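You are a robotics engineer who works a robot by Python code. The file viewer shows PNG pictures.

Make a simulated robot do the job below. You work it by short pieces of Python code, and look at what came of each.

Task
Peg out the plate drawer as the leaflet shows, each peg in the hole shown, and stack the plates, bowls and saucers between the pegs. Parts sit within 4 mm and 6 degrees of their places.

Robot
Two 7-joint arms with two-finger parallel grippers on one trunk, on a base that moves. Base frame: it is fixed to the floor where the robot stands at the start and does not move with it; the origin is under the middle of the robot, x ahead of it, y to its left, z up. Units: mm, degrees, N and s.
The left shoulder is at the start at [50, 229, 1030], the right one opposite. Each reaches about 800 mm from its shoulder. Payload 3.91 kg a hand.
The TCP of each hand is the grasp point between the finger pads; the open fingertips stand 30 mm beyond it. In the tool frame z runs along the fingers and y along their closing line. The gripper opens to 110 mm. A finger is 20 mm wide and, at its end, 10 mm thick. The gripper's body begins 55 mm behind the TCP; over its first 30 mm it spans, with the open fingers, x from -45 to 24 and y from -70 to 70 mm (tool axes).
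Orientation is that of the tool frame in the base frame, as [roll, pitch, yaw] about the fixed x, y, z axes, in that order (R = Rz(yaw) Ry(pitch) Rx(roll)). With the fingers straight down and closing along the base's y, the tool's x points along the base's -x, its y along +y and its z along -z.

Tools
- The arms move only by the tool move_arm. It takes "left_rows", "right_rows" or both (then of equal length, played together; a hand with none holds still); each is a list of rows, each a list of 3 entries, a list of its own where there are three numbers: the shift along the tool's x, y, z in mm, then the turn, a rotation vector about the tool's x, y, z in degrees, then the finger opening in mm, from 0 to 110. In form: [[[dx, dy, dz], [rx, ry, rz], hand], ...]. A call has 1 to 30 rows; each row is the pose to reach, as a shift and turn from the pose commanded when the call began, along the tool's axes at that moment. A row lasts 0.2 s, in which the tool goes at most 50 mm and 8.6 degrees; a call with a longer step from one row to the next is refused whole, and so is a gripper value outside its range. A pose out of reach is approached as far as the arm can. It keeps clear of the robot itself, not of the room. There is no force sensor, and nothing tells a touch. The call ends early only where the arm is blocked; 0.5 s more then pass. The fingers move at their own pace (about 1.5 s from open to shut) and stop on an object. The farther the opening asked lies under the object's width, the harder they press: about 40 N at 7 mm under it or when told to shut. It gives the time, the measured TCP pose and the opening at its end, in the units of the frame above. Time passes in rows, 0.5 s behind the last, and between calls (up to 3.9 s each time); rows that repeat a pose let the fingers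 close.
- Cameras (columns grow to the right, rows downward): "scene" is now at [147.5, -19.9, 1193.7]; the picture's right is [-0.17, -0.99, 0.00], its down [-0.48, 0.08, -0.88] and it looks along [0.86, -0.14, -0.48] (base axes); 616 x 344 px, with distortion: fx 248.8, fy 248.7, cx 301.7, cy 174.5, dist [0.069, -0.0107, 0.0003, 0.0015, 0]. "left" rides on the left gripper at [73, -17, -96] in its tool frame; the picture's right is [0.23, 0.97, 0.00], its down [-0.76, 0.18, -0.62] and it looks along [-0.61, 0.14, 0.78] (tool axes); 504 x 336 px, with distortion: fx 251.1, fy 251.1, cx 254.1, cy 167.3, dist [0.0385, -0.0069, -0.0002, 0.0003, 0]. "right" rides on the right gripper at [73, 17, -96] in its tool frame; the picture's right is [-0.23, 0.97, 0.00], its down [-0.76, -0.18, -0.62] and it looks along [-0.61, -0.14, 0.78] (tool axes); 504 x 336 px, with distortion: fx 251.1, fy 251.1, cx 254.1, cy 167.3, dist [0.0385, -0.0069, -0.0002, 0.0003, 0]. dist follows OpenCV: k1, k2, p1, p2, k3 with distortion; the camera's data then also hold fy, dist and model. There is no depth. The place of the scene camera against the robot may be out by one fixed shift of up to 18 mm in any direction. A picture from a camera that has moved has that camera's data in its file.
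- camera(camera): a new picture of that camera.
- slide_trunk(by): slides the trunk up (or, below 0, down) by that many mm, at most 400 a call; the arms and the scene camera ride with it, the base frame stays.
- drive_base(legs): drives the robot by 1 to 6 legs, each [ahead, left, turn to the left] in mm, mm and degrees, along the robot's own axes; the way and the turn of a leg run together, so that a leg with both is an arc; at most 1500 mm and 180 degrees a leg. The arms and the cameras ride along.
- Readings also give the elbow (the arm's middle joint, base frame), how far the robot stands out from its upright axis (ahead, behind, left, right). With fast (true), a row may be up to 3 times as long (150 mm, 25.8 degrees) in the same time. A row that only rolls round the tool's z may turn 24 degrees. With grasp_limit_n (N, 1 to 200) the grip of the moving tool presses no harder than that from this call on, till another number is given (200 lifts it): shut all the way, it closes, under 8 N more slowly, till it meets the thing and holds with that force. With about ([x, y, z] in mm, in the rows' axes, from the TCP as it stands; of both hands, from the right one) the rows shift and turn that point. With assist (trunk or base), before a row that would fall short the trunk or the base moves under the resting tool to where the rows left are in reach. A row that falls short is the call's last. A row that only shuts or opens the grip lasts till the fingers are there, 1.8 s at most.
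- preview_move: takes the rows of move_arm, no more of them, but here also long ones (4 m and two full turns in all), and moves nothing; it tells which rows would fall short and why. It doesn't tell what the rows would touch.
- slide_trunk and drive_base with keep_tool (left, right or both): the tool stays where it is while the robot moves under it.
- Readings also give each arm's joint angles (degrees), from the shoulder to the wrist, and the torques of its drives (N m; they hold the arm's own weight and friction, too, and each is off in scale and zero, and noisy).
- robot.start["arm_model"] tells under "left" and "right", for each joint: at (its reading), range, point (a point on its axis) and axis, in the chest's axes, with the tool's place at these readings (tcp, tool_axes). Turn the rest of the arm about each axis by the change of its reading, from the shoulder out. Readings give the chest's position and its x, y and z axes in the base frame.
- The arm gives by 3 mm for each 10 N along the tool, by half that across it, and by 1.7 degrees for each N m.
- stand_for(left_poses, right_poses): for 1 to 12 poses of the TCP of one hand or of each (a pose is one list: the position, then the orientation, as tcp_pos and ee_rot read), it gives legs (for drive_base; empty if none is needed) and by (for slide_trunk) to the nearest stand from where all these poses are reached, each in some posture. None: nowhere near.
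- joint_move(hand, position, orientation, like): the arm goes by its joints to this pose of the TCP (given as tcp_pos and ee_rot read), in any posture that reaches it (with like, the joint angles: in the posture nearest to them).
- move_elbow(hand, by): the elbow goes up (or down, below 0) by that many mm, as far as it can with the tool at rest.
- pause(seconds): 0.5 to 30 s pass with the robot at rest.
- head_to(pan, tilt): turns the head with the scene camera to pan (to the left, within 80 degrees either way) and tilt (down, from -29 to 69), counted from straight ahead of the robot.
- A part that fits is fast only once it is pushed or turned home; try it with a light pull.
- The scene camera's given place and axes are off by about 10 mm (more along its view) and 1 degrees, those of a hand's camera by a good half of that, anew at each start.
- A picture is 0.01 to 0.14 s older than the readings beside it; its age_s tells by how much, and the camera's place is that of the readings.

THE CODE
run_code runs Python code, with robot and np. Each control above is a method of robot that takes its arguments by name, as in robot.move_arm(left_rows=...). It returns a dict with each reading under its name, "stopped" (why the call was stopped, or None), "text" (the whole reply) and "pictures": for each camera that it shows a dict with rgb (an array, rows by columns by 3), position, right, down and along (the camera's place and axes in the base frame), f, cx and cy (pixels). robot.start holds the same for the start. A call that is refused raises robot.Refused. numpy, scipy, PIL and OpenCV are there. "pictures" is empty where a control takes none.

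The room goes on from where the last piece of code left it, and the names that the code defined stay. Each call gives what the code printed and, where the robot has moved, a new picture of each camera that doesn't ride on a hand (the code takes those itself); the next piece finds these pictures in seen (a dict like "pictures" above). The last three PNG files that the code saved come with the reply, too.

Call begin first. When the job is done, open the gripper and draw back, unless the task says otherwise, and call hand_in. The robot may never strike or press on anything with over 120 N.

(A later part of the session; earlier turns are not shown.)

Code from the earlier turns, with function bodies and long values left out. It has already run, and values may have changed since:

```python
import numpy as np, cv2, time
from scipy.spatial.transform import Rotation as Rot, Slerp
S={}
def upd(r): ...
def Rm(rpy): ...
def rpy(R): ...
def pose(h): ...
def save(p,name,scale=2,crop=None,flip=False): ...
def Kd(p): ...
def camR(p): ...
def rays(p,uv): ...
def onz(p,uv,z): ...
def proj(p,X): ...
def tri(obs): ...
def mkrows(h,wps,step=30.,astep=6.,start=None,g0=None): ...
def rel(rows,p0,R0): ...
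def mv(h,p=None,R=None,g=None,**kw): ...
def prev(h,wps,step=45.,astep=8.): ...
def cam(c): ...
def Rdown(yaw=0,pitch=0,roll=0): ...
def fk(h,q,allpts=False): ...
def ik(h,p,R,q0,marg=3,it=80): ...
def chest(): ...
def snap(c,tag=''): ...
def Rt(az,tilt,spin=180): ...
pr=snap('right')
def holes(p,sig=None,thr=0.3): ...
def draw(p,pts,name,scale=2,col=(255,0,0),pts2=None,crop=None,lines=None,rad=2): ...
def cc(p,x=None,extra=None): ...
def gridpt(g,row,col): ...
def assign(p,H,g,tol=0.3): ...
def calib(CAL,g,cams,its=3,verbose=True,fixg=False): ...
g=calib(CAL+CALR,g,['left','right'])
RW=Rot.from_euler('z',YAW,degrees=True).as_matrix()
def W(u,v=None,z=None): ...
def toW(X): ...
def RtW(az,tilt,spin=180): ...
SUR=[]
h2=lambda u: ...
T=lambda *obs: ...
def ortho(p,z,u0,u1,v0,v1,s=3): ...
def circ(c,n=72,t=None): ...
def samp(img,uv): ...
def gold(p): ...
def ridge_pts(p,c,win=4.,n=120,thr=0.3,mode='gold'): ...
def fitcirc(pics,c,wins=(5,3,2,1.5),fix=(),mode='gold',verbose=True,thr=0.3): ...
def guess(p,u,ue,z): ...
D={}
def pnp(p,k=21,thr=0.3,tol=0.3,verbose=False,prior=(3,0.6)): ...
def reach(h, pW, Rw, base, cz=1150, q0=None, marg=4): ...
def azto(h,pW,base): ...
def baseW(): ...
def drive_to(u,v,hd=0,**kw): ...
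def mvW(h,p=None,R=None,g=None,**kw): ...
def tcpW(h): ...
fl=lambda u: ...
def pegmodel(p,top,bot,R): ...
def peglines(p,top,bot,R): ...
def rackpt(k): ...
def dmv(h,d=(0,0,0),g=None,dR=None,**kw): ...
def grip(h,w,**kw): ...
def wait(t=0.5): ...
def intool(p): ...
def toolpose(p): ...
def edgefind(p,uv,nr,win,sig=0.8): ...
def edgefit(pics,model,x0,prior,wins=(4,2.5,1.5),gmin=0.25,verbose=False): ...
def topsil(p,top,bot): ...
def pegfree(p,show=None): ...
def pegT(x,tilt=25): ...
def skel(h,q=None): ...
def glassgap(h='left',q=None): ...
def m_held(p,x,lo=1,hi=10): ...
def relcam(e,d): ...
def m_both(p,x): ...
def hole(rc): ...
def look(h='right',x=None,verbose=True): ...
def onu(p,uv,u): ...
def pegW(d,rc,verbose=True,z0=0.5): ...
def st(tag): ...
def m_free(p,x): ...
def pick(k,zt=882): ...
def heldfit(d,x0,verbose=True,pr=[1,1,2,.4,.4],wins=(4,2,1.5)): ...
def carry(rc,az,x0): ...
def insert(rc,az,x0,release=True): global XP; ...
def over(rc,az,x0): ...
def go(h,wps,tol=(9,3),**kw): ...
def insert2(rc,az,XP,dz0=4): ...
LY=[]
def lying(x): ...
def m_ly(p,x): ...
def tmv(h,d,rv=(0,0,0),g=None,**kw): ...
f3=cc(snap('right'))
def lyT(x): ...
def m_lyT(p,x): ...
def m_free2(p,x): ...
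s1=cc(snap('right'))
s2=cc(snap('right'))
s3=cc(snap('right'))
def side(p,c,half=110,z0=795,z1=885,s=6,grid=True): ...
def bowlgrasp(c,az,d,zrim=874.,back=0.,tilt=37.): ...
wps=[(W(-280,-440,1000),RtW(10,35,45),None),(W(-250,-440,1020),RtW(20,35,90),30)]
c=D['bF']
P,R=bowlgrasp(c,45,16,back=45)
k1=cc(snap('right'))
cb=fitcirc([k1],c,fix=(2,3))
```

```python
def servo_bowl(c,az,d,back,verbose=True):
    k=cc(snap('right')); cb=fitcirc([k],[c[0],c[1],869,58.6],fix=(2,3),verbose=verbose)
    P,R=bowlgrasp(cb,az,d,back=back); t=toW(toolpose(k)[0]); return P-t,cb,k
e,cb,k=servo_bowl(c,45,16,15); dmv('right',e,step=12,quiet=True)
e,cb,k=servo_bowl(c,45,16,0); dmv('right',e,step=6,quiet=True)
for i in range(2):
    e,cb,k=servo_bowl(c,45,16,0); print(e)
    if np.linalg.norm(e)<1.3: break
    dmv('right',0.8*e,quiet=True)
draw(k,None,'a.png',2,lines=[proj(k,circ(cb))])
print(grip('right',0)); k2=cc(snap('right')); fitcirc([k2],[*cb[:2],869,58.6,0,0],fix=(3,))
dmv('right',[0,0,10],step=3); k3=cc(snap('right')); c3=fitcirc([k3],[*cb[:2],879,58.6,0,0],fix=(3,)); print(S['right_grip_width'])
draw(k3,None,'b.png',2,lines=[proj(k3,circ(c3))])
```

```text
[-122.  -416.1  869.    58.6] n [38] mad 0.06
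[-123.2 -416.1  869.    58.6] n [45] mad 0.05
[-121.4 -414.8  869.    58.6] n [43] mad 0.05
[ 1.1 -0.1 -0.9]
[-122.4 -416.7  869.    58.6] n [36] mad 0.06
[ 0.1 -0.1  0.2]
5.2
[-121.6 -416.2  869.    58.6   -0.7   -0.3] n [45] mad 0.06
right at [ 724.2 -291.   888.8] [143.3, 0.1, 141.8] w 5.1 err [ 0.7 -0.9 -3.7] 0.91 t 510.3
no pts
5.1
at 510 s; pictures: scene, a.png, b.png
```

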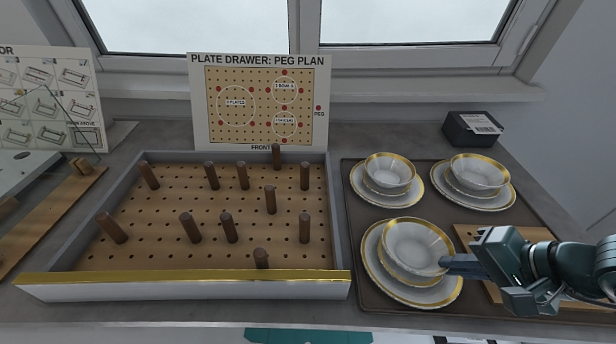

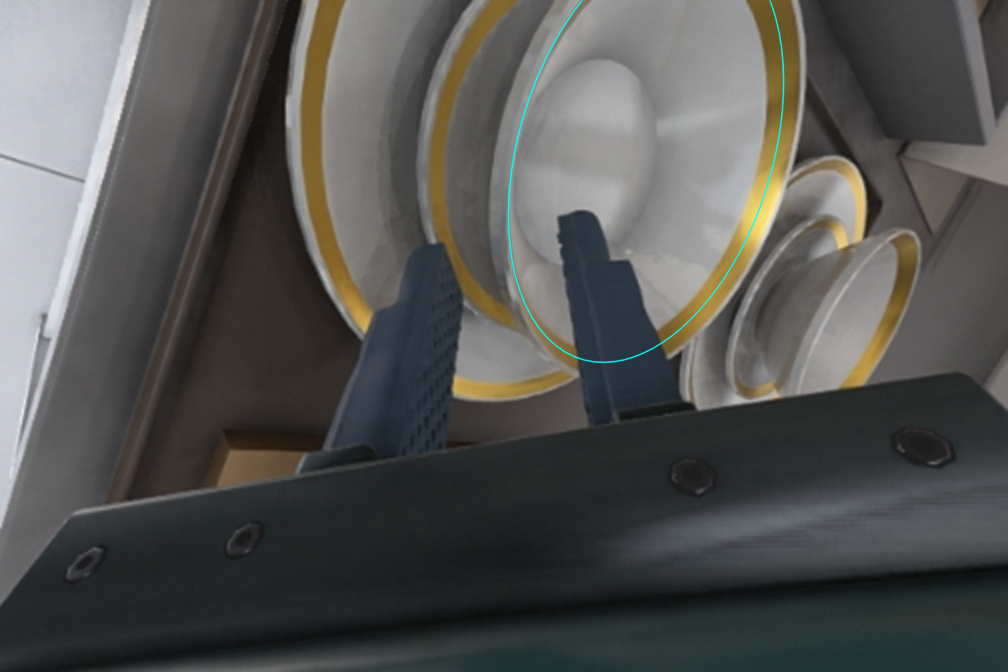

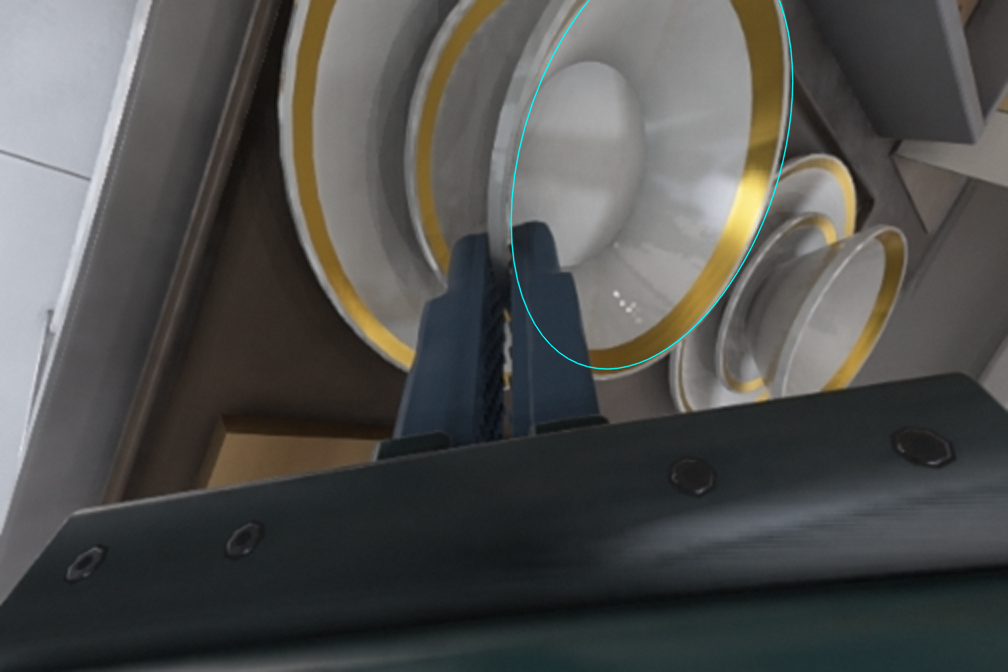

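```python
def ring3(x,r,t):
    """circle centre x[:3], normal tilted by x[3],x[4] (deg) in W"""
    Rr=Rot.from_rotvec(np.radians([x[3],x[4],0])).as_matrix()
    return x[:3]+np.c_[r*np.cos(t),r*np.sin(t),0*t]@Rr.T
def circ(c,n=72,t=None):
    t=np.linspace(0,2*np.pi,n) if t is None else t
    if len(c)>4: return W(ring3(np.r_[c[:3],c[4:6]],c[3],t))
    return W(np.c_[c[0]+c[3]*np.cos(t),c[1]+c[3]*np.sin(t),np.full(len(t),c[2])])
def bestfit(pics,cands,fix=(3,),verbose=True):
    out=[]
    for c0 in cands:
        c=fitcirc(pics,c0,wins=(8,5,3,1.5),fix=fix,verbose=False)
        n=0
        for p in pics:
            o=ridge_pts(p,c,1.5)
            if len(o): n+=(abs(((proj(p,circ(c,t=o[:,0]))-o[:,1:3])*o[:,3:5]).sum(1))<0.35).sum()
        out.append((n,c))
    n,c=max(out,key=lambda o:o[0])
    if verbose: print('fit',c.round(1),'inl',n)
    return c
def droopc(t,az,dl,c0,t0):
    """bowl band circle if the bowl, gripped at t0, moved with the hand to t and sagged by dl deg"""
    f=np.array([np.cos(np.radians(az)),np.sin(np.radians(az)),0]); ax=np.array([-f[1],f[0],0])*dl
    piv=np.array([c0[0],c0[1],866])-f*60
    cen=piv+Rot.from_rotvec(np.radians(ax)).apply(np.array([c0[0],c0[1],869])-piv)+(t-t0)
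    return np.r_[cen,58.6,ax[:2]]
t0=toW(toolpose(k2)[0]); cg=cb.copy()
def bowlnow(k,az=45):
    t=toW(toolpose(k)[0]); return bestfit([k],[droopc(t,az,dl,cg,t0) for dl in (0,4,8,12,16,22)])
c3=bowlnow(k3)
for dz in (8,10):
    dmv('right',[0,0,dz],step=3); k3=cc(snap('right')); c3=bowlnow(k3); print(S['right_grip_width'],toW(toolpose(k3)[0])-t0)
draw(k3,None,'b.png',2,lines=[proj(k3,circ(c3))])
```

```text
no pts
no pts
no pts
no pts
fit [-120.4 -416.2  872.5   58.6   -1.6    2.3] inl 41
right at [ 724.6 -290.6  900.5] [143.2, 0.0, 141.6] w 5.1 err [0.4 0.4 3.7] 0.24 t 511.3
no pts
no pts
no pts
fit [-120.  -415.9  882.9   58.6   -1.6    2.2] inl 41
5.1 [ 1.8  0.6 16.2]
right at [ 723.9 -290.   909.2] [143.3, 0.0, 141.7] w 5.1 err [-0.7  0.6 -1.3] 0.14 t 513.0
no pts
no pts
no pts
no pts
fit [-123.2 -416.4  895.2   58.6   -1.8    2. ] inl 38
5.1 [-0.  -0.1 28. ]
at 513 s; pictures: scene, b.png
```

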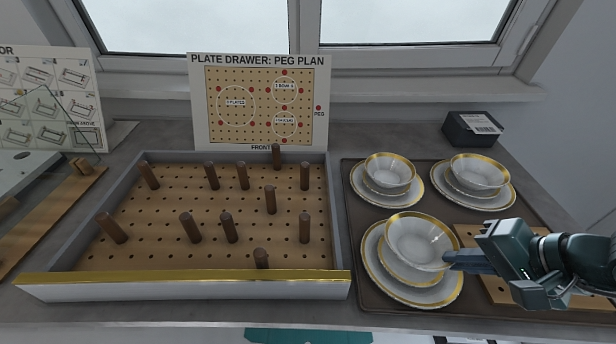

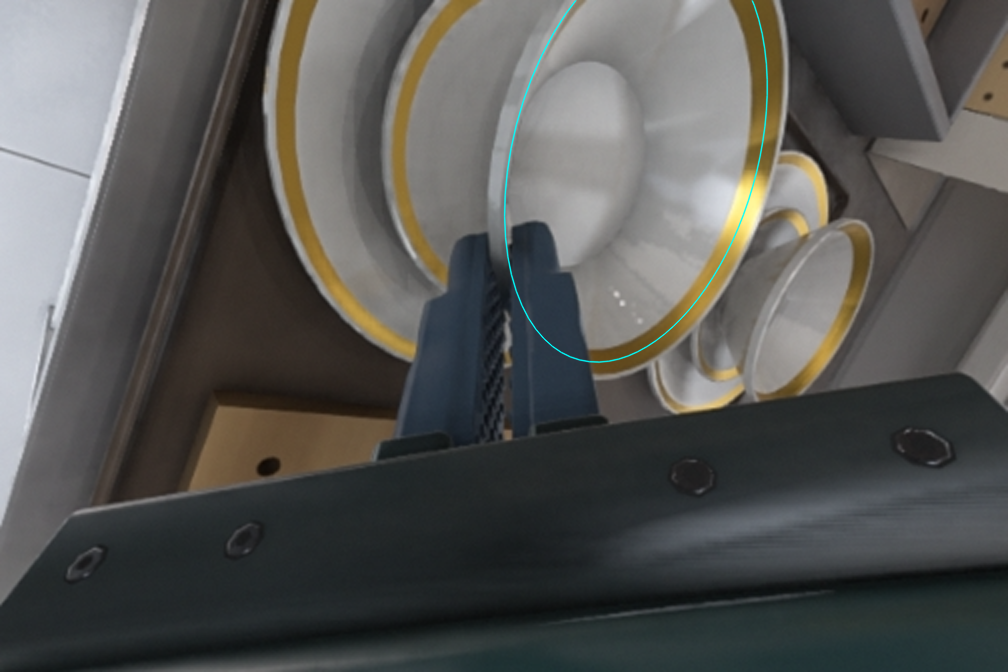

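```python
_fc=fitcirc
import io,contextlib
def bestfit(pics,cands,fix=(3,),verbose=True):
    out=[]
    for c0 in cands:
        with contextlib.redirect_stdout(io.StringIO()): c=fitcirc(pics,c0,wins=(8,5,3,1.5),fix=fix,verbose=False)
        n=0
        for p in pics:
            o=ridge_pts(p,c,1.5)
            if len(o): n+=(abs(((proj(p,circ(c,t=o[:,0]))-o[:,1:3])*o[:,3:5]).sum(1))<0.35).sum()
        out.append((n,c))
    n,c=max(out,key=lambda o:o[0])
    if verbose: print('fit',c.round(1),'inl',n)
    return c
def totool(k,c):
    t,R=toolpose(k); n=Rot.from_rotvec(np.radians([c[4],c[5],0])).apply([0,0,1.])
    return R.T@(W(c[:3])-t),R.T@RW@n
def fromtool(k,hb,r=58.6):
    t,R=toolpose(k); n=RW.T@R@hb[1]; rv=np.cross([0,0,1.],n); rv=np.degrees(rv/np.linalg.norm(rv)*np.arcsin(np.linalg.norm(rv)))
    return np.r_[toW(t+R@hb[0]),r,rv[:2]]
def levelR(R,hb,lean=(0,0)):
    n=R@hb[1]; tg=RW@Rot.from_rotvec(np.radians([lean[0],lean[1],0])).apply([0,0,1.]); v=np.cross(n,tg)
    return Rot.from_rotvec(v/np.linalg.norm(v)*np.arcsin(np.linalg.norm(v))).as_matrix()@R
HB=totool(k3,c3); print(HB)
RB=levelR(RtW(45,37,90),HB)
def tcpfor(cW,R,hb): return W(cW)-R@hb[0]
dmv('right',[0,0,95],step=20)
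go('right',[(tcpfor([20,-250,995],RB,HB),RB,None),(tcpfor([80,-120,990],RB,HB),RB,None)],step=20)
def lookbowl(name=None):
    global HB
    k=pnp(cc(snap('right')),21,prior=(2,.15)); c=fitcirc([k],fromtool(k,HB),wins=(3,2,1.5),fix=(3,),verbose=False); cpred=fromtool(k,HB)
    print('bowl',c.round(1),'pred',cpred.round(1),'holes',k.get('nh'),np.round(k.get('pnp',0),1))
    if name: draw(k,proj(k,gridpt(g,*np.mgrid[0:9,0:13].reshape(2,-1))),name,2,lines=[proj(k,circ(c))],rad=1)
    return k,c,cpred
k,c,cp=lookbowl('a.png'); print(skel('right').round())
```

```text
(array([-0. , 46.8, 53.9]), array([-0. ,  0.6, -0.8]))
right at [ 724.  -289.9 1003.4] [143.3, 0.0, 141.7] w 4.7 err [ 0.1  0.1 -0.8] 0.0 t 514.5
right at [ 888.2   26.7 1002.9] [140.4, 0.1, 141.7] w 4.8 err [ 0.2 -0.7  0.9] 0.2 t 518.7
bowl [  79.2 -119.5  991.3   58.6    0.     0.2] pred [  78.6 -119.6  991.5   58.6    0.1   -0. ] holes 20 [ 0.6  0.9  0.3 -0.  -0.1  0. ]
[[-476. -428. 1178.]
 [-182. -527. 1179.]
 [ -56. -256. 1149.]
 [  30. -170. 1003.]]
at 519 s; pictures: scene, a.png
```

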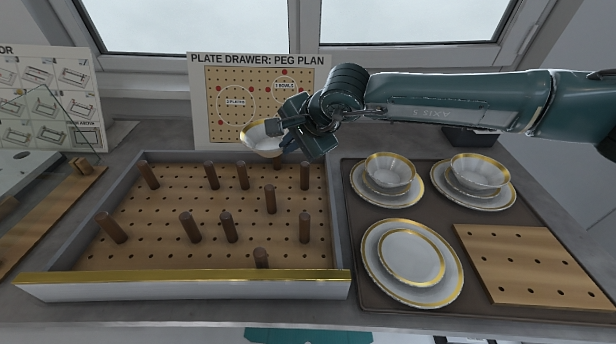

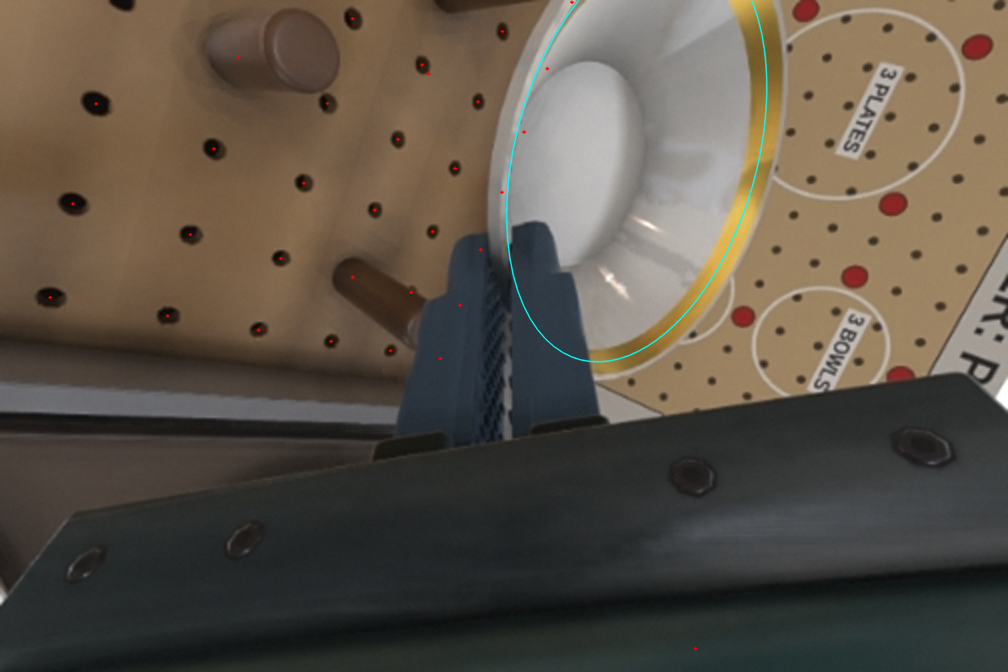

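```python
TB=np.array([80.,-120.])
for z in (935,912,885,873):
    dmv('right',np.r_[0.8*(TB-cp[:2]),z-cp[2]],step=8,quiet=True); k,c,cp=lookbowl('a.png')
    assert np.linalg.norm(cp[:2]-TB)<3.2
```

```text
bowl [  80.9 -121.4  934.8   58.6    0.1    0.2] pred [  80.7 -121.5  934.9   58.6    0.2    0. ] holes 15 [ 1.3 -0.2  0.9 -0.  -0.1 -0. ]
bowl [  80.  -120.2  913.5   58.6    0.2   -0.1] pred [  80.1 -120.2  913.6   58.6    0.3   -0.1] holes 10 [ 1.1  0.8  0.1  0.1 -0.1  0.1]
bowl [  81.2 -119.   884.3   58.6    0.2    0.4] pred [  79.6 -119.1  884.7   58.6    0.3   -0.1] holes 10 [ 1.3  1.5 -0.8 -0.  -0.1  0.1]
bowl [  81.5 -119.   871.8   58.6    0.3    0.6] pred [  79.8 -119.1  872.4   58.6    0.2    0.1] holes 10 [ 1.6  1.5 -0.5  0.  -0.2  0. ]
at 524 s; pictures: scene, a.png
```

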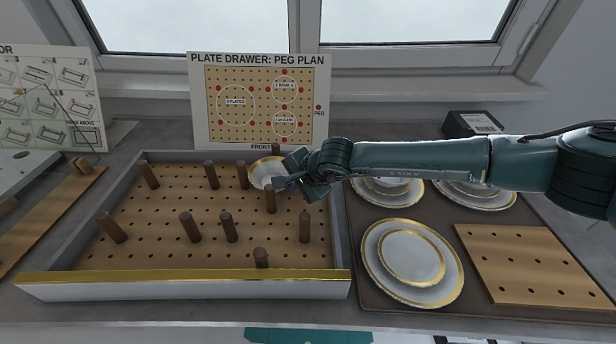

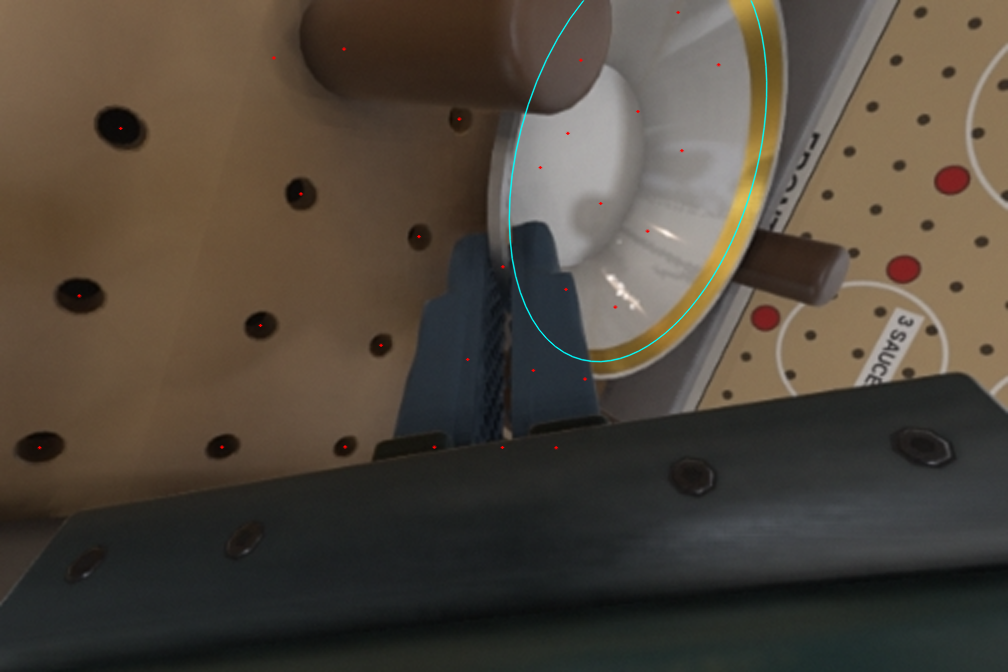

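```python
def shift(k,cp):
    o=ridge_pts(k,cp,6); r=((o[:,1:3]-proj(k,circ(cp,t=o[:,0])))*o[:,3:5]).sum(1); return np.median(r)
print(shift(k,cp))
for i in range(7):
    dmv('right',np.r_[0.4*(TB-cp[:2]),-2],step=2,quiet=True); k,c,cp=lookbowl('a.png'); s=shift(k,cp); print('shift',round(s,2),S['right_joint torques'][:4])
    if abs(s)>0.7: break
```

```text
-0.23151167854665994
bowl [  82.4 -120.1  870.1   58.6    0.3    0.6] pred [  80.5 -120.2  870.8   58.6    0.2    0.1] holes 10 [ 1.4  0.1 -0.3  0.  -0.2 -0. ]
shift -0.24 [16.7, -0.64, 6.98, 1.23]
bowl [  82.2 -120.2  868.1   58.6    0.2    0.6] pred [  80.3 -120.3  868.6   58.6    0.2    0. ] holes 10 [ 1.2  0.5  0.3  0.  -0.2  0.1]
shift -0.24 [16.94, -1.28, 6.87, 0.81]
bowl [  81.9 -119.8  864.9   58.6    0.3    0.6] pred [  79.3 -119.9  865.7   58.6    0.1   -0.1] holes 9 [ 0.7  0.4  0.7 -0.1 -0.   0.1]
shift -0.23 [16.62, -0.47, 6.99, 1.12]
bowl [  82.1 -120.8  862.8   58.6    0.3    0.6] pred [  79.7 -120.9  863.6   58.6    0.2    0. ] holes 10 [ 2.1  0.6 -0.  -0.  -0.2  0.1]
shift -0.19 [16.75, -1.23, 6.98, 1.03]
bowl [  81.  -120.5  863.3   58.6    0.2    0.4] pred [  79.5 -120.7  863.7   58.6    0.3   -0.1] holes 10 [ 2.1  0.6  0.   0.  -0.2  0.1]
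shift -0.18 [14.83, -0.38, 5.93, 0.68]
bowl [  80.9 -120.6  863.4   58.6    0.4    0.2] pred [  79.5 -120.8  863.8   58.6    0.4   -0.2] holes 10 [ 1.8  0.6  0.6 -0.  -0.2  0.1]
shift -0.14 [13.42, -0.62, 5.36, 1.1]
bowl [  82.1 -120.3  863.3   58.6    0.7    0.2] pred [  79.9 -120.4  863.9   58.6    0.6   -0.3] holes 10 [ 1.7  0.6  0.6 -0.  -0.2  0.1]
shift -0.09 [12.61, -0.97, 4.13, 0.18]
at 528 s; pictures: scene, a.png
```

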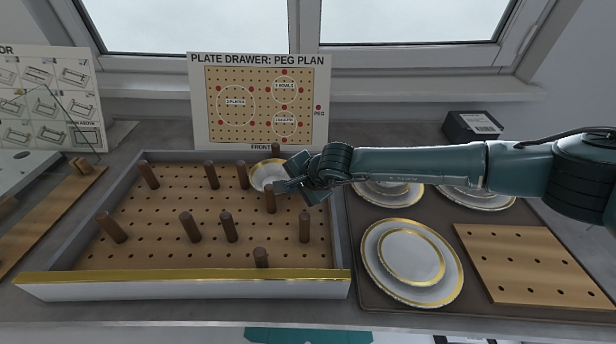

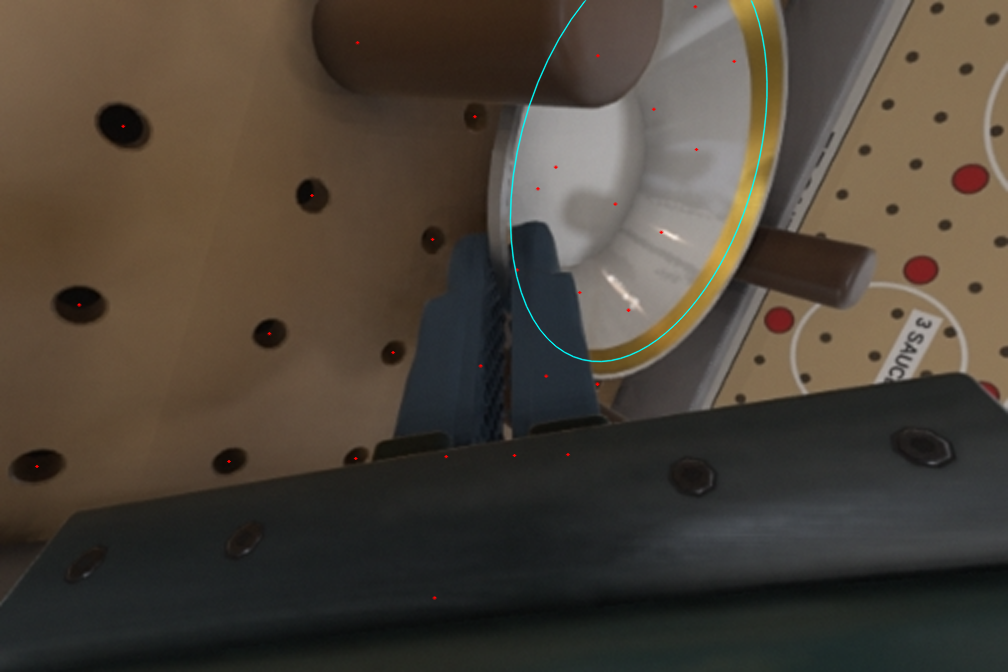

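```python
upd(robot.move_arm(right_rows=rel([(pose('right')[0]+[0,0,5],pose('right')[1],0)],*pose('right'))))
k,c,cp=lookbowl(); print(S['right_joint torques'][:4])
grip('right',26)
tmv('right',[0,0,-35],step=8,quiet=True); dmv('right',[0,0,70],quiet=True)
k=pnp(cc(snap('right')),21,prior=(2,.15)); c=fitcirc([k],[80,-120,863.7,58.6],fix=(3,))
draw(k,None,'a.png',2,lines=[proj(k,circ(c))])
```

```text
bowl [  82.1 -119.7  863.2   58.6    0.3    0.3] pred [  79.9 -119.9  863.9   58.6    0.3   -0.2] holes 9 [ 0.6  1.6 -0.1  0.1 -0.   0. ]
[15.5, -1.83, 5.63, 1.04]
right at [876.6  10.  970.5] [140.4, 0.2, 141.5] w 25.8 err [ 3.  -0.7 -1.2] 0.1 t 532.3
[  80.6 -119.7  864.5   58.6] n [59] mad 0.04
at 532 s; pictures: scene, a.png
```

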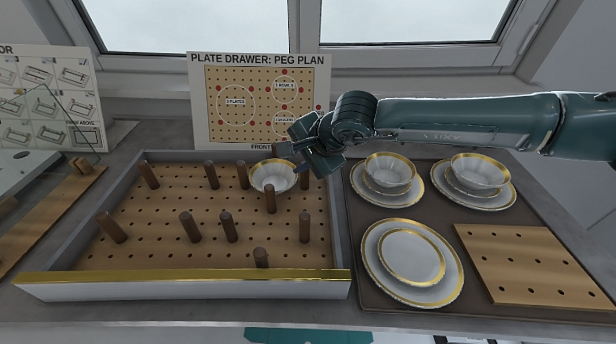

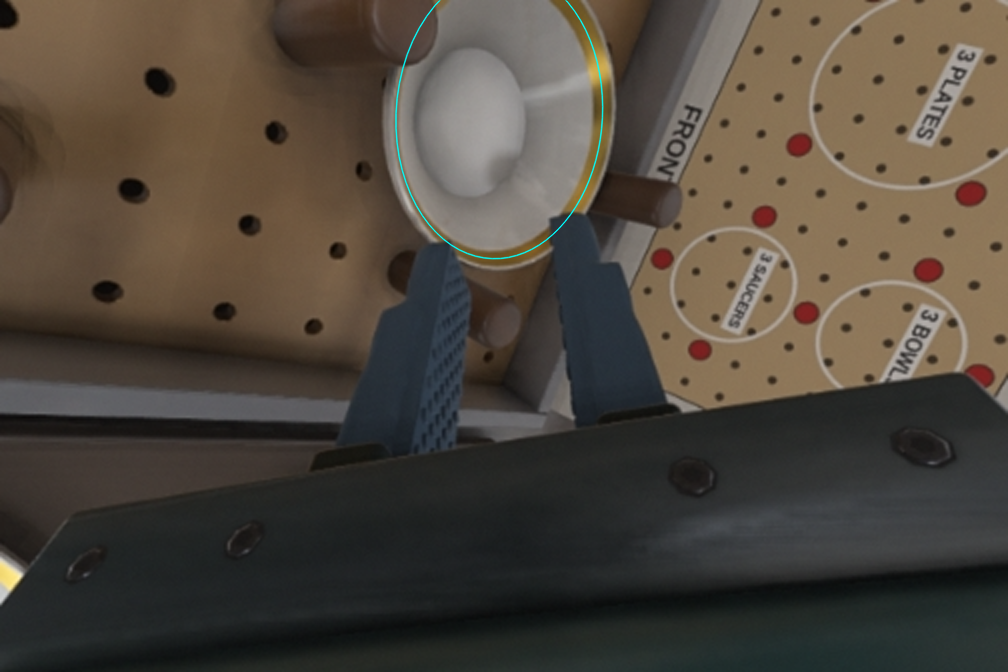

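```python
def pickbowl(c,az,d):
    global cg,t0,HB,k3
    P,R=bowlgrasp(c,az,d,back=40); t=tcpW('right')
    go('right',[(W(t[0],t[1],max(t[2],990)),None,30),(W(P[0],P[1],990),R,30)],quiet=True)
    mvW('right',P,R,quiet=True)
    e,cb,k=servo_bowl(c,az,d,14); dmv('right',e,step=12,quiet=True)
    e,cb,k=servo_bowl(c,az,d,0); dmv('right',e,step=6,quiet=True)
    for i in range(3):
        e,cb,k=servo_bowl(c,az,d,0); print(e)
        if np.linalg.norm(e)<1.2: break
        dmv('right',0.8*e,quiet=True)
    w=grip('right',0); print('w',w); assert 3<w<8
    k2=cc(snap('right')); t0=toW(toolpose(k2)[0]); cg=bestfit([k2],[[*cb[:2],869,58.6,0,0]])
    for dz in (8,8):
        dmv('right',[0,0,dz],step=3,quiet=True); k3=cc(snap('right')); c3=bowlnow(k3,az); print(S['right_grip_width'],toW(toolpose(k3)[0])-t0)
    wait(2); k3=cc(snap('right')); c3=bowlnow(k3,az); print(S['right_grip_width'])
    draw(k3,None,'b.png',2,lines=[proj(k3,circ(c3))]); HB=totool(k3,c3); print(HB)
pickbowl(D['bBL'],45,10)
```

```text
[ 107.1 -422.1  869.    58.6] n [44] mad 0.05
right at [ 941.9 -278.2  897.3] [142.9, 0.0, 141.8] w 29.9 err [-2.2  2.   0.2] 0.0 t 537.4
[ 106.1 -421.7  869.    58.6] n [41] mad 0.15
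[ 105.1 -421.7  869.    58.6] n [39] mad 0.07
[-1.3 -0.7 -0.4]
[ 103.8 -422.3  869.    58.6] n [40] mad 0.05
[-0.7  0.3  0.4]
w 4.8
fit [ 106.5 -422.6  868.7   58.6   -0.1    0.8] inl 45
fit [ 106.3 -423.1  871.3   58.6   -1.4    2.6] inl 42
4.6 [-0.3 -0.4  5. ]
fit [ 105.  -423.   882.4   58.6   -1.4    2.5] inl 43
4.6 [-1.2 -0.2 16. ]
fit [ 104.8 -423.   882.    58.6   -1.4    2.6] inl 44
4.6
(array([-0.9, 47.4, 60.6]), array([-0. ,  0.6, -0.8]))
at 544 s; pictures: scene, b.png
```

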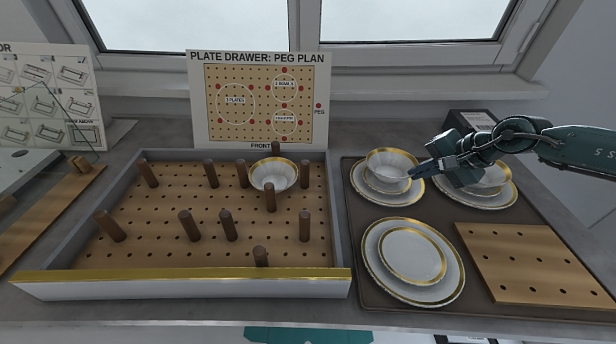

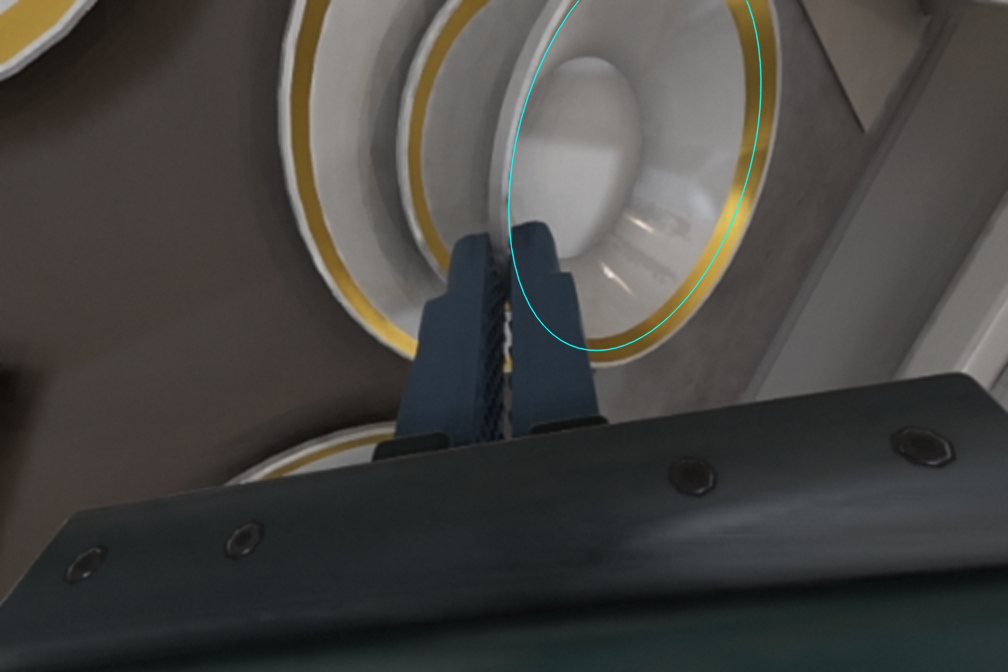

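```python
def fingerlow(k,w=5):
    """corners of the outer finger's tip in W"""
    t,R=toolpose(k); return toW(t+np.array([[0,-w/2,30],[0,-w/2-10,30]])@R.T)
def tobowlstack(zs,lean=3.):
    global k,c,cp,RB
    RB=levelR(RtW(45,37,90),HB,lean=(-lean*.707,lean*.707))
    dmv('right',[0,0,1008-tcpW('right')[2]],step=20,quiet=True)
    go('right',[(tcpfor([80,-280,997],RB,HB),RB,None),(tcpfor([80,-120,992],RB,HB),RB,None)],step=20,quiet=True)
    k,c,cp=lookbowl()
    for z in zs:
        dmv('right',np.r_[0.8*(TB-cp[:2]),z-cp[2]],step=8,quiet=True); k,c,cp=lookbowl('a.png'); print(fingerlow(k).round(1).tolist(),S['right_joint torques'][:4])
        assert np.linalg.norm(cp[:2]-TB)<3.2
tobowlstack((940,915,895,885))
```

```text
bowl [  78.  -118.8  991.4   58.6   -2.1    1.9] pred [  79.2 -118.9  991.1   58.6   -1.8    2.1] holes 9 [ 1.4  0.5  0.3  0.1 -0.1  0. ]
right at [887.3  25.7 958.9] [143.5, 0.6, 141.6] w 4.6 err [ 2.9  0.7 -1.5] 0.41 t 550.9
bowl [  79.1 -119.5  939.7   58.6   -2.3    2.2] pred [  80.7 -119.6  939.3   58.6   -1.9    2.3] holes 10 [ 1.   1.1  0.5  0.2 -0.   0.1]
[[38.7, -160.2, 934.0], [33.1, -165.9, 928.1]] [17.67, -1.05, 7.3, -0.21]
bowl [  79.7 -120.   915.4   58.6   -2.1    2.1] pred [  80.8 -119.9  915.2   58.6   -1.9    2.3] holes 9 [ 2.2  0.6  0.5  0.  -0.   0. ]
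[[38.8, -160.4, 910.0], [33.2, -166.1, 904.0]] [17.41, -0.7, 7.31, 0.25]
bowl [  78.3 -119.8  895.3   58.6   -2.2    2.3] pred [  79.2 -119.8  895.2   58.6   -1.9    2.3] holes 9 [ 1.2  0.1  0.3  0.  -0.   0. ]
[[37.3, -160.3, 890.0], [31.6, -166.0, 884.1]] [17.13, -1.19, 6.93, 0.12]
bowl [  79.2 -120.6  884.9   58.6   -2.4    2.3] pred [  80.3 -120.8  884.7   58.6   -2.     2.3] holes 9 [ 0.3  1.   0.2  0.  -0.   0.1]
[[38.4, -161.3, 879.6], [32.7, -167.0, 873.7]] [17.46, -0.44, 7.23, 0.34]
at 554 s; pictures: scene, a.png
```

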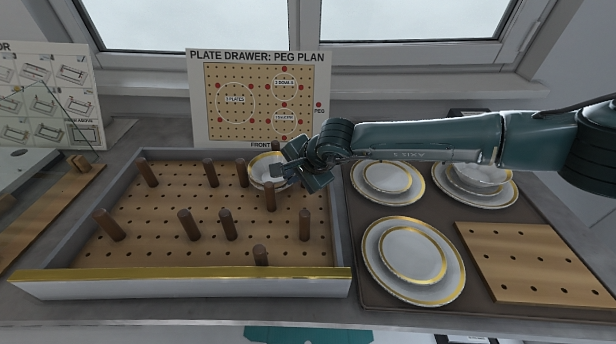

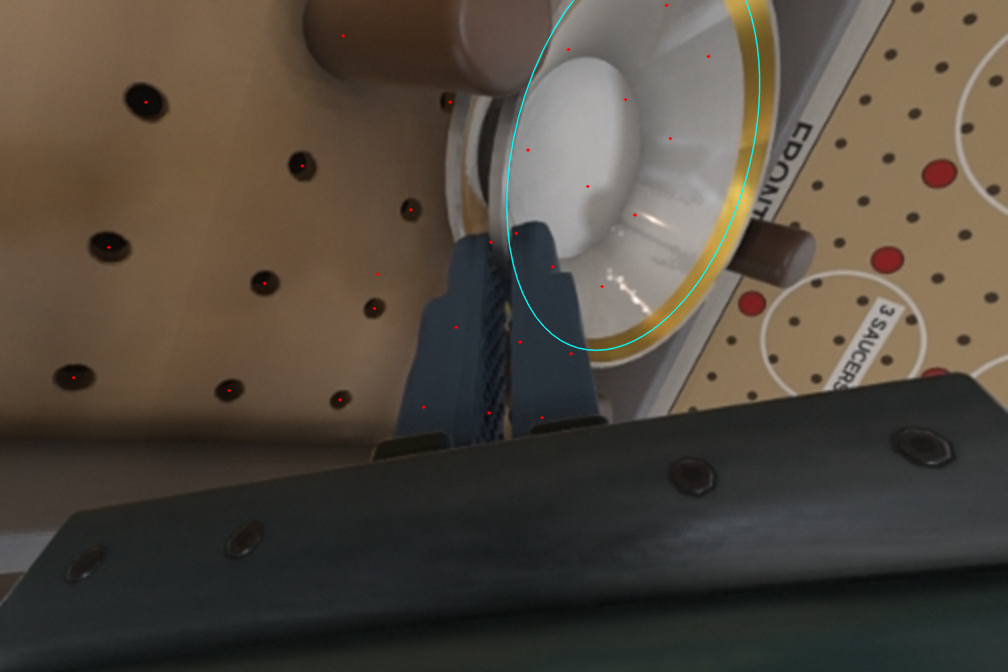

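```python
def fingergap(k,cl,zr):
    F=fingerlow(k); r=np.linalg.norm(F[:,:2]-cl,axis=1); return np.interp(64.5,r,F[:,2])-zr
def lowerbowl(cl,zr):
    global k,c,cp
    cum=0; z0=cp[2]
    for i in range(6):
        gap=fingergap(k,cl,zr)
        if gap<1.3: break
        dz=min(2.2,gap-0.6); cum+=dz
        dmv('right',np.r_[0.4*(TB-cp[:2]),-dz],step=2,quiet=True); k,c,cp=lookbowl('a.png'); print('gap %.1f shift %.2f lag %.1f'%(fingergap(k,cl,zr),shift(k,cp),cum-(z0-cp[2])),S['right_joint torques'][:4])
        if cum-(z0-cp[2])>2: break
lowerbowl(np.array([80.6,-119.7]),869)
```

```text
bowl [  80.3 -119.8  882.7   58.6   -2.2    2.5] pred [  80.5 -119.9  882.8   58.6   -2.     2.3] holes 9 [ 0.9 -0.3  0.9  0.1 -0.1  0.1]
gap 4.2 shift -0.49 lag 0.3 [16.83, -1.04, 7.13, 0.13]
bowl [  79.4 -119.6  880.6   58.6   -2.3    2.5] pred [  80.1 -119.7  880.5   58.6   -1.9    2.4] holes 9 [ 1.7  0.5  0.2  0.  -0.1  0.1]
gap 2.1 shift -0.50 lag 0.2 [17.03, -0.81, 7.02, 0.13]
bowl [  80.2 -119.4  878.9   58.6   -2.2    2.7] pred [  79.9 -119.5  879.2   58.6   -1.9    2.3] holes 9 [ 0.5  0.8 -0.4  0.  -0.1  0.1]
gap 0.7 shift -0.53 lag 0.4 [17.05, -1.11, 6.81, 0.14]
at 556 s; pictures: scene, a.png
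```

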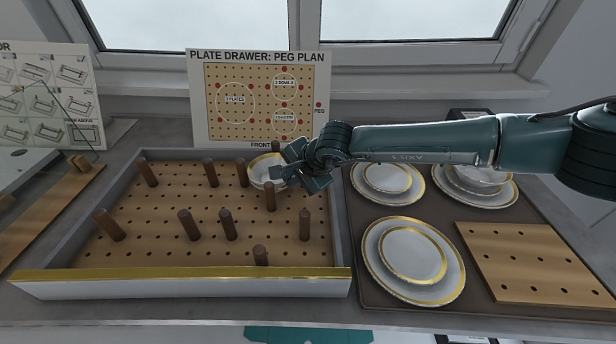

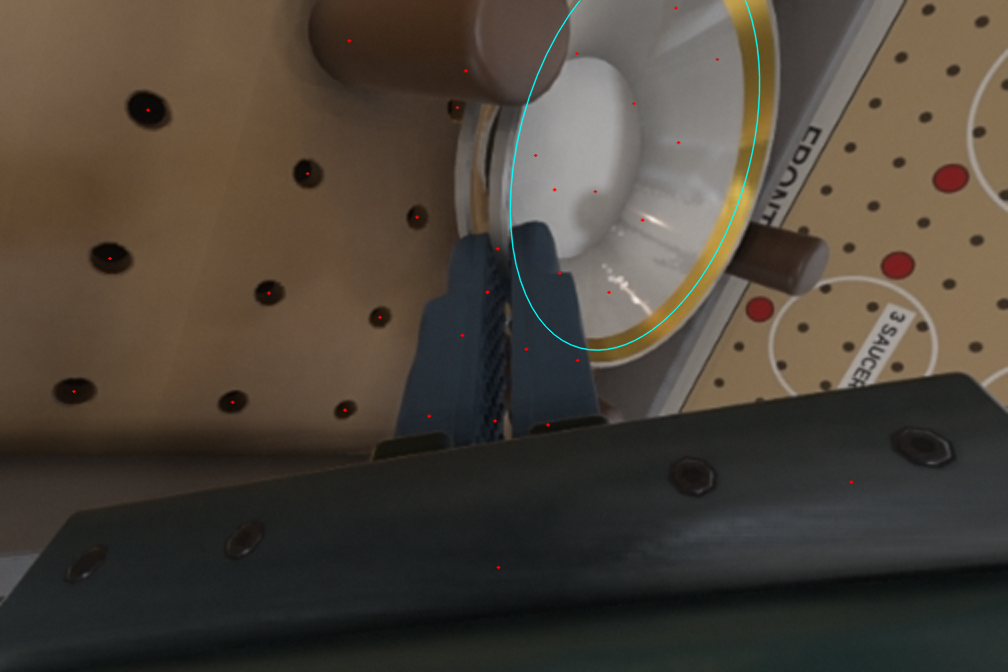

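```python
def releasebowl(z):
    for w in (6,9.5,13,17,24): grip('right',w)
    tmv('right',[0,0,-30],step=8,quiet=True); dmv('right',[0,0,60],quiet=True)
    k=pnp(cc(snap('right')),21,prior=(2,.15)); c=bestfit([k],[[80,-120,z+d,58.6,0,0] for d in (-3,0,3)]); c0=fitcirc([k],c[:4],fix=(3,))
    draw(k,None,'a.png',2,lines=[proj(k,circ(c))]); return c0
cB2=releasebowl(874)
```

```text
right at [872.9  10.5 983.4] [143.5, 0.7, 141.7] w 24.2 err [-2.8 -0.8  1.3] 0.2 t 561.8
fit [  79.9 -118.7  875.    58.6    0.1    0.1] inl 59
[  79.9 -118.6  874.9   58.6] n [60] mad 0.04
at 562 s; pictures: scene, a.png
```

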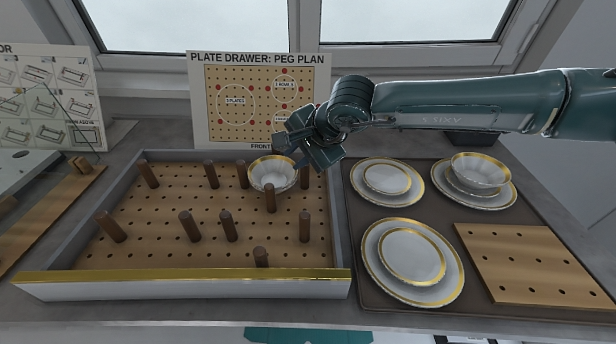

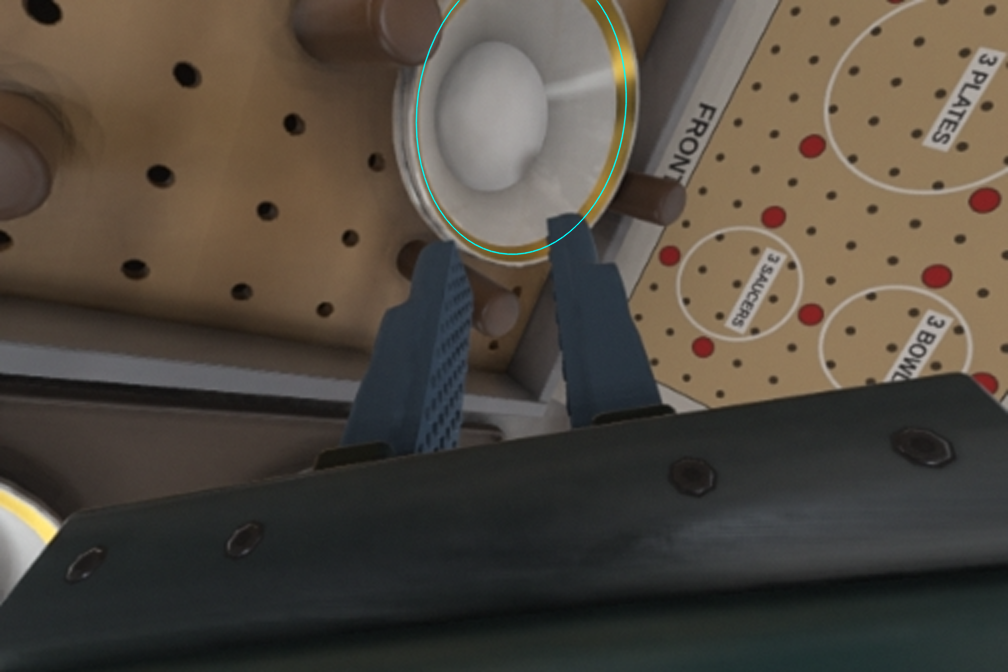

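```python
pickbowl([102.5,-642.5],25,10)
```

```text
[ 101.4 -643.4  869.    58.6] n [39] mad 0.04
[ 101.8 -642.3  869.    58.6] n [44] mad 0.11
[ 102.1 -641.9  869.    58.6] n [42] mad 0.06
[-1.3  1.1  0.4]
[ 100.9 -641.2  869.    58.6] n [38] mad 0.07
[ 0.6 -0.7  0.2]
w 4.9
fit [ 100.3 -641.4  869.2   58.6   -0.2    0.5] inl 41
fit [ 101.3 -641.9  873.9   58.6   -0.9    3. ] inl 45
4.5 [ 0.7 -0.2  7.5]
fit [ 100.3 -644.   881.4   58.6   -0.8    3. ] inl 46
4.5 [-0.2 -2.4 15. ]
fit [ 100.4 -643.9  881.1   58.6   -0.9    3.1] inl 49
4.5
(array([-0.3, 46.9, 59.8]), array([-0. ,  0.6, -0.8]))
at 574 s; pictures: scene, b.png
```

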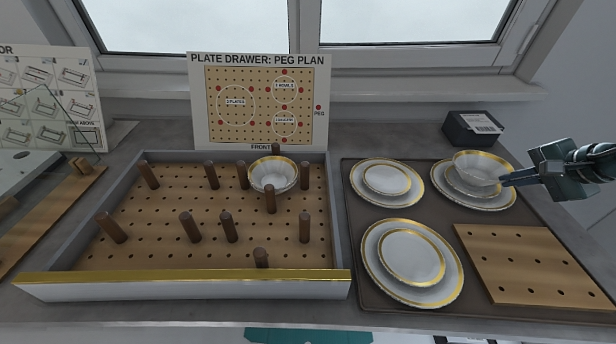

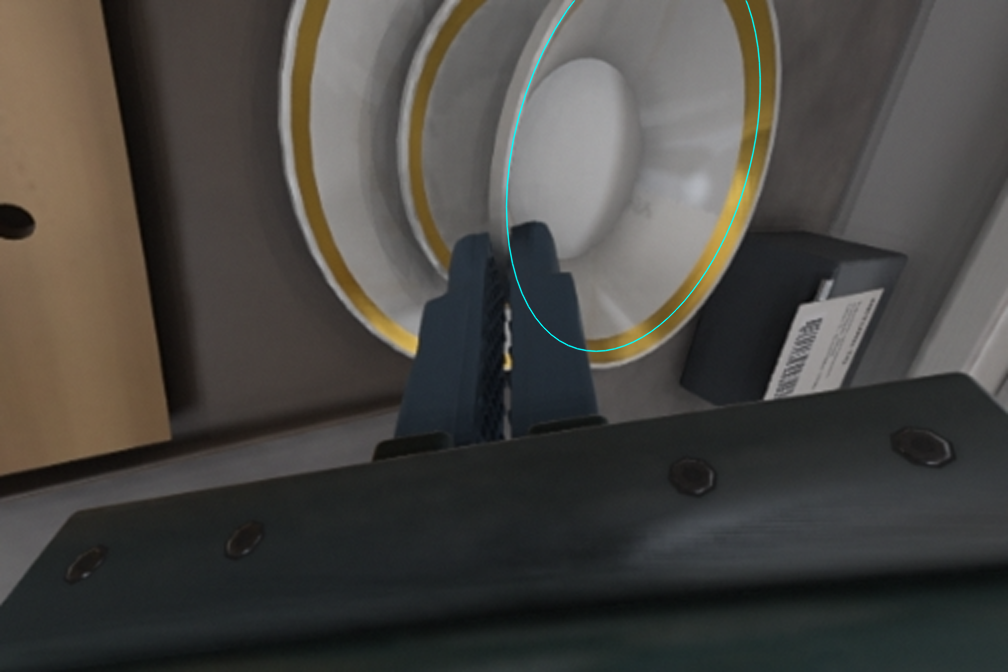

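```python
tobowlstack((945,922,905,896))
lowerbowl(cB2[:2],879.7)
```

```text
right at [ 887.9   27.  1008.5] [142.9, 0.6, 141.7] w 4.5 err [ 2.   1.6 -3.4] 0.44 t 584.0
bowl [  79.6 -118.5  989.7   58.6   -1.9    2. ] pred [  79.4 -118.4  990.    58.6   -1.8    1.9] holes 9 [ 1.1  0.4 -0.7  0.  -0.  -0. ]
right at [885.1  25.8 965.5] [143.3, 0.6, 141.7] w 4.5 err [-3.4 -0.   2. ] 0.4 t 586.1
bowl [  78.7 -120.5  946.3   58.6   -1.8    2.3] pred [  78.1 -120.4  946.9   58.6   -1.8    2.1] holes 10 [ 0.7  0.8  1.   0.1 -0.1  0.2]
[[37.3, -160.8, 941.0], [31.7, -166.5, 935.0]] [17.56, -0.4, 7.37, 1.15]
bowl [  80.4 -120.7  921.5   58.6   -1.9    2.2] pred [  79.8 -120.6  922.    58.6   -1.9    1.9] holes 9 [ 1.7  0.6 -0.5  0.   0.1  0. ]
[[39.1, -161.0, 916.1], [33.5, -166.7, 910.1]] [16.7, -0.53, 7.36, 1.26]
bowl [  80.8 -120.1  904.    58.6   -1.9    2.3] pred [  80.1 -120.   904.5   58.6   -2.     2. ] holes 9 [ 1.5  1.3 -0.3  0.  -0.1  0.1]
[[39.3, -160.4, 898.7], [33.7, -166.1, 892.8]] [16.92, -1.5, 7.0, 0.95]
bowl [  80.6 -119.4  895.6   58.6   -1.9    2.3] pred [  80.  -119.3  896.2   58.6   -1.9    2.1] holes 9 [ 1.3 -0.   0.1  0.  -0.1  0.1]
[[39.2, -159.7, 890.4], [33.6, -165.4, 884.4]] [17.36, -0.54, 7.4, 1.44]
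bowl [  80.5 -120.5  893.7   58.6   -2.     2.3] pred [  80.1 -120.4  894.2   58.6   -2.     2.1] holes 9 [ 1.   0.7 -0.8  0.1 -0.1  0. ]
gap 4.2 shift -0.55 lag 0.2 [16.34, -1.15, 6.84, 1.23]
bowl [  80.7 -120.6  891.3   58.6   -1.9    2.3] pred [  80.1 -120.5  891.9   58.6   -1.9    2. ] holes 9 [ 1.   0.3  0.9 -0.  -0.1  0.2]
gap 1.9 shift -0.59 lag 0.1 [16.8, -1.04, 7.16, 1.12]
bowl [  79.9 -119.5  889.3   58.6   -2.     2.3] pred [  79.3 -119.4  889.9   58.6   -2.     2. ] holes 9 [ 1.1  0.2  1.1  0.  -0.   0.1]
gap -0.2 shift -0.57 lag -0.6 [17.01, -1.09, 6.96, 1.82]
at 591 s; pictures: scene, a.png
```

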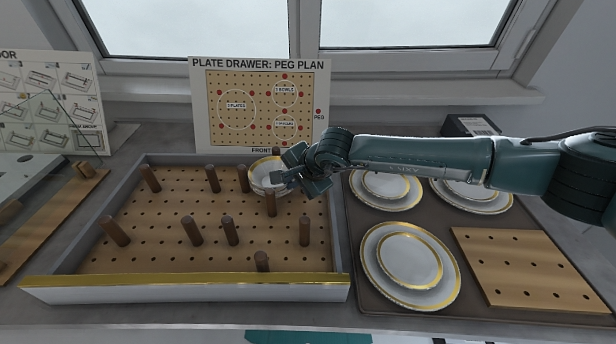

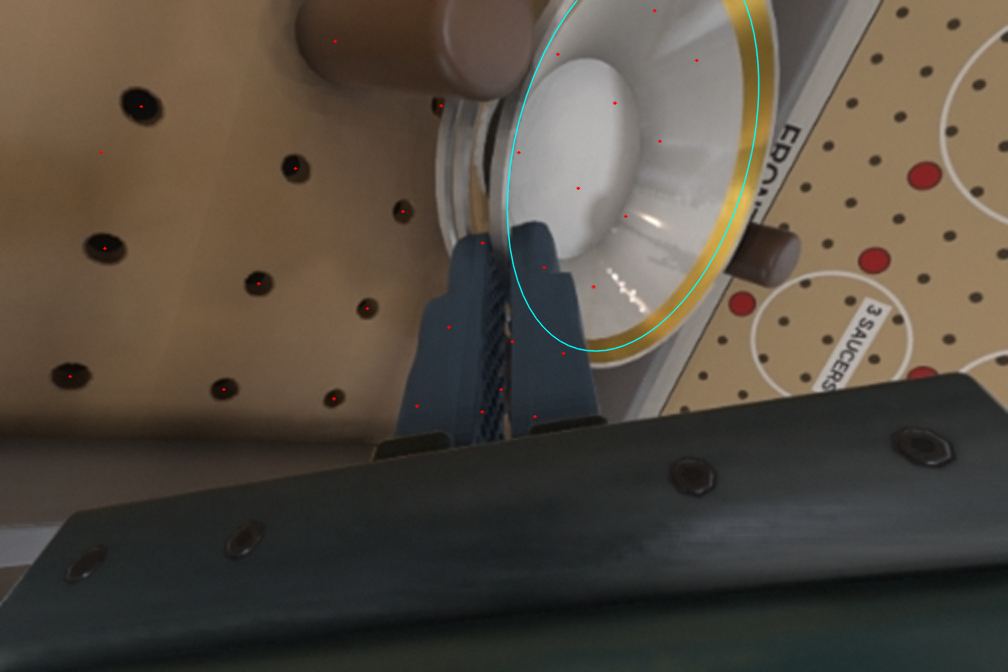

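```python
cB3=releasebowl(885.5)
go('right',[(W(-20,-300,1010),RtW(20,35,135),110),(W(-110,-420,965),RtW(0,35,180),110)],astep=8)
u1=cc(snap('right'))
mvW('right',[-170,-400,930],RtW(0,60,180)); u2=cc(snap('right'))
mvW('right',[50,-520,1010],RtW(0,40,180)); u3=cc(snap('right'))
save(u1,'b.png',2); save(u2,'c.png',2)
print(S['chest position'],S['trunk travel left (down, up)'])
```

```text
right at [874.8  10.7 993.2] [143.2, 0.7, 141.7] w 23.9 err [-1.8 -2.1 -2. ] 0.1 t 596.9
fit [  81.2 -118.6  886.    58.6    0.2    0.2] inl 61
[  81.2 -118.6  885.9   58.6] n [63] mad 0.06
right at [ 780.1 -236.3  962.9] [-180.0, -35.2, 6.6] w 110.3 err [ 2.2  1.2 -2.1] 0.22 t 600.7
right at [ 750.1 -231.9  950.1] [-179.9, -46.3, 7.0] w 110.3 err [34.1 -7.3 20.1] 13.71 t 601.8
Traceback (most recent call last):
  File "code80", line 5, in <module>
    mvW('right',[-170,-400,930],RtW(0,60,180)); u2=cc(snap('right'))
    ~~~^^^^^^^^^^^^^^^^^^^^^^^^^^^^^^^^^^^^^^^
  File "code21", line 8, in mvW
    def mvW(h,p=None,R=None,g=None,**kw): return mv(h,None if p is None else W(p),R,g,**kw)
                                                 ~~^^^^^^^^^^^^^^^^^^^^^^^^^^^^^^^^^^^^^^^^
  File "code47", line 9, in go
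    if e>tol[0] or ea>tol[1]: raise RuntimeError('short: '+[l for l in r['text'].split('\n') if 'out of reach' in l][0])
                              ^^^^^^^^^^^^^^^^^^^^^^^^^^^^^^^^^^^^^^^^^^^^^^^^^^^^^^^^^^^^^^^^^^^^^^^^^^^^^^^^^^^^^^^^^^
RuntimeError: short: right hand out of reach, approached as far as the arm can: row 3 (row 3: joint 4, 5 at its end (1 is at the shoulder); short by 11.0 mm and 4.0 degrees)
at 602 s; pictures: scene, a.png
```

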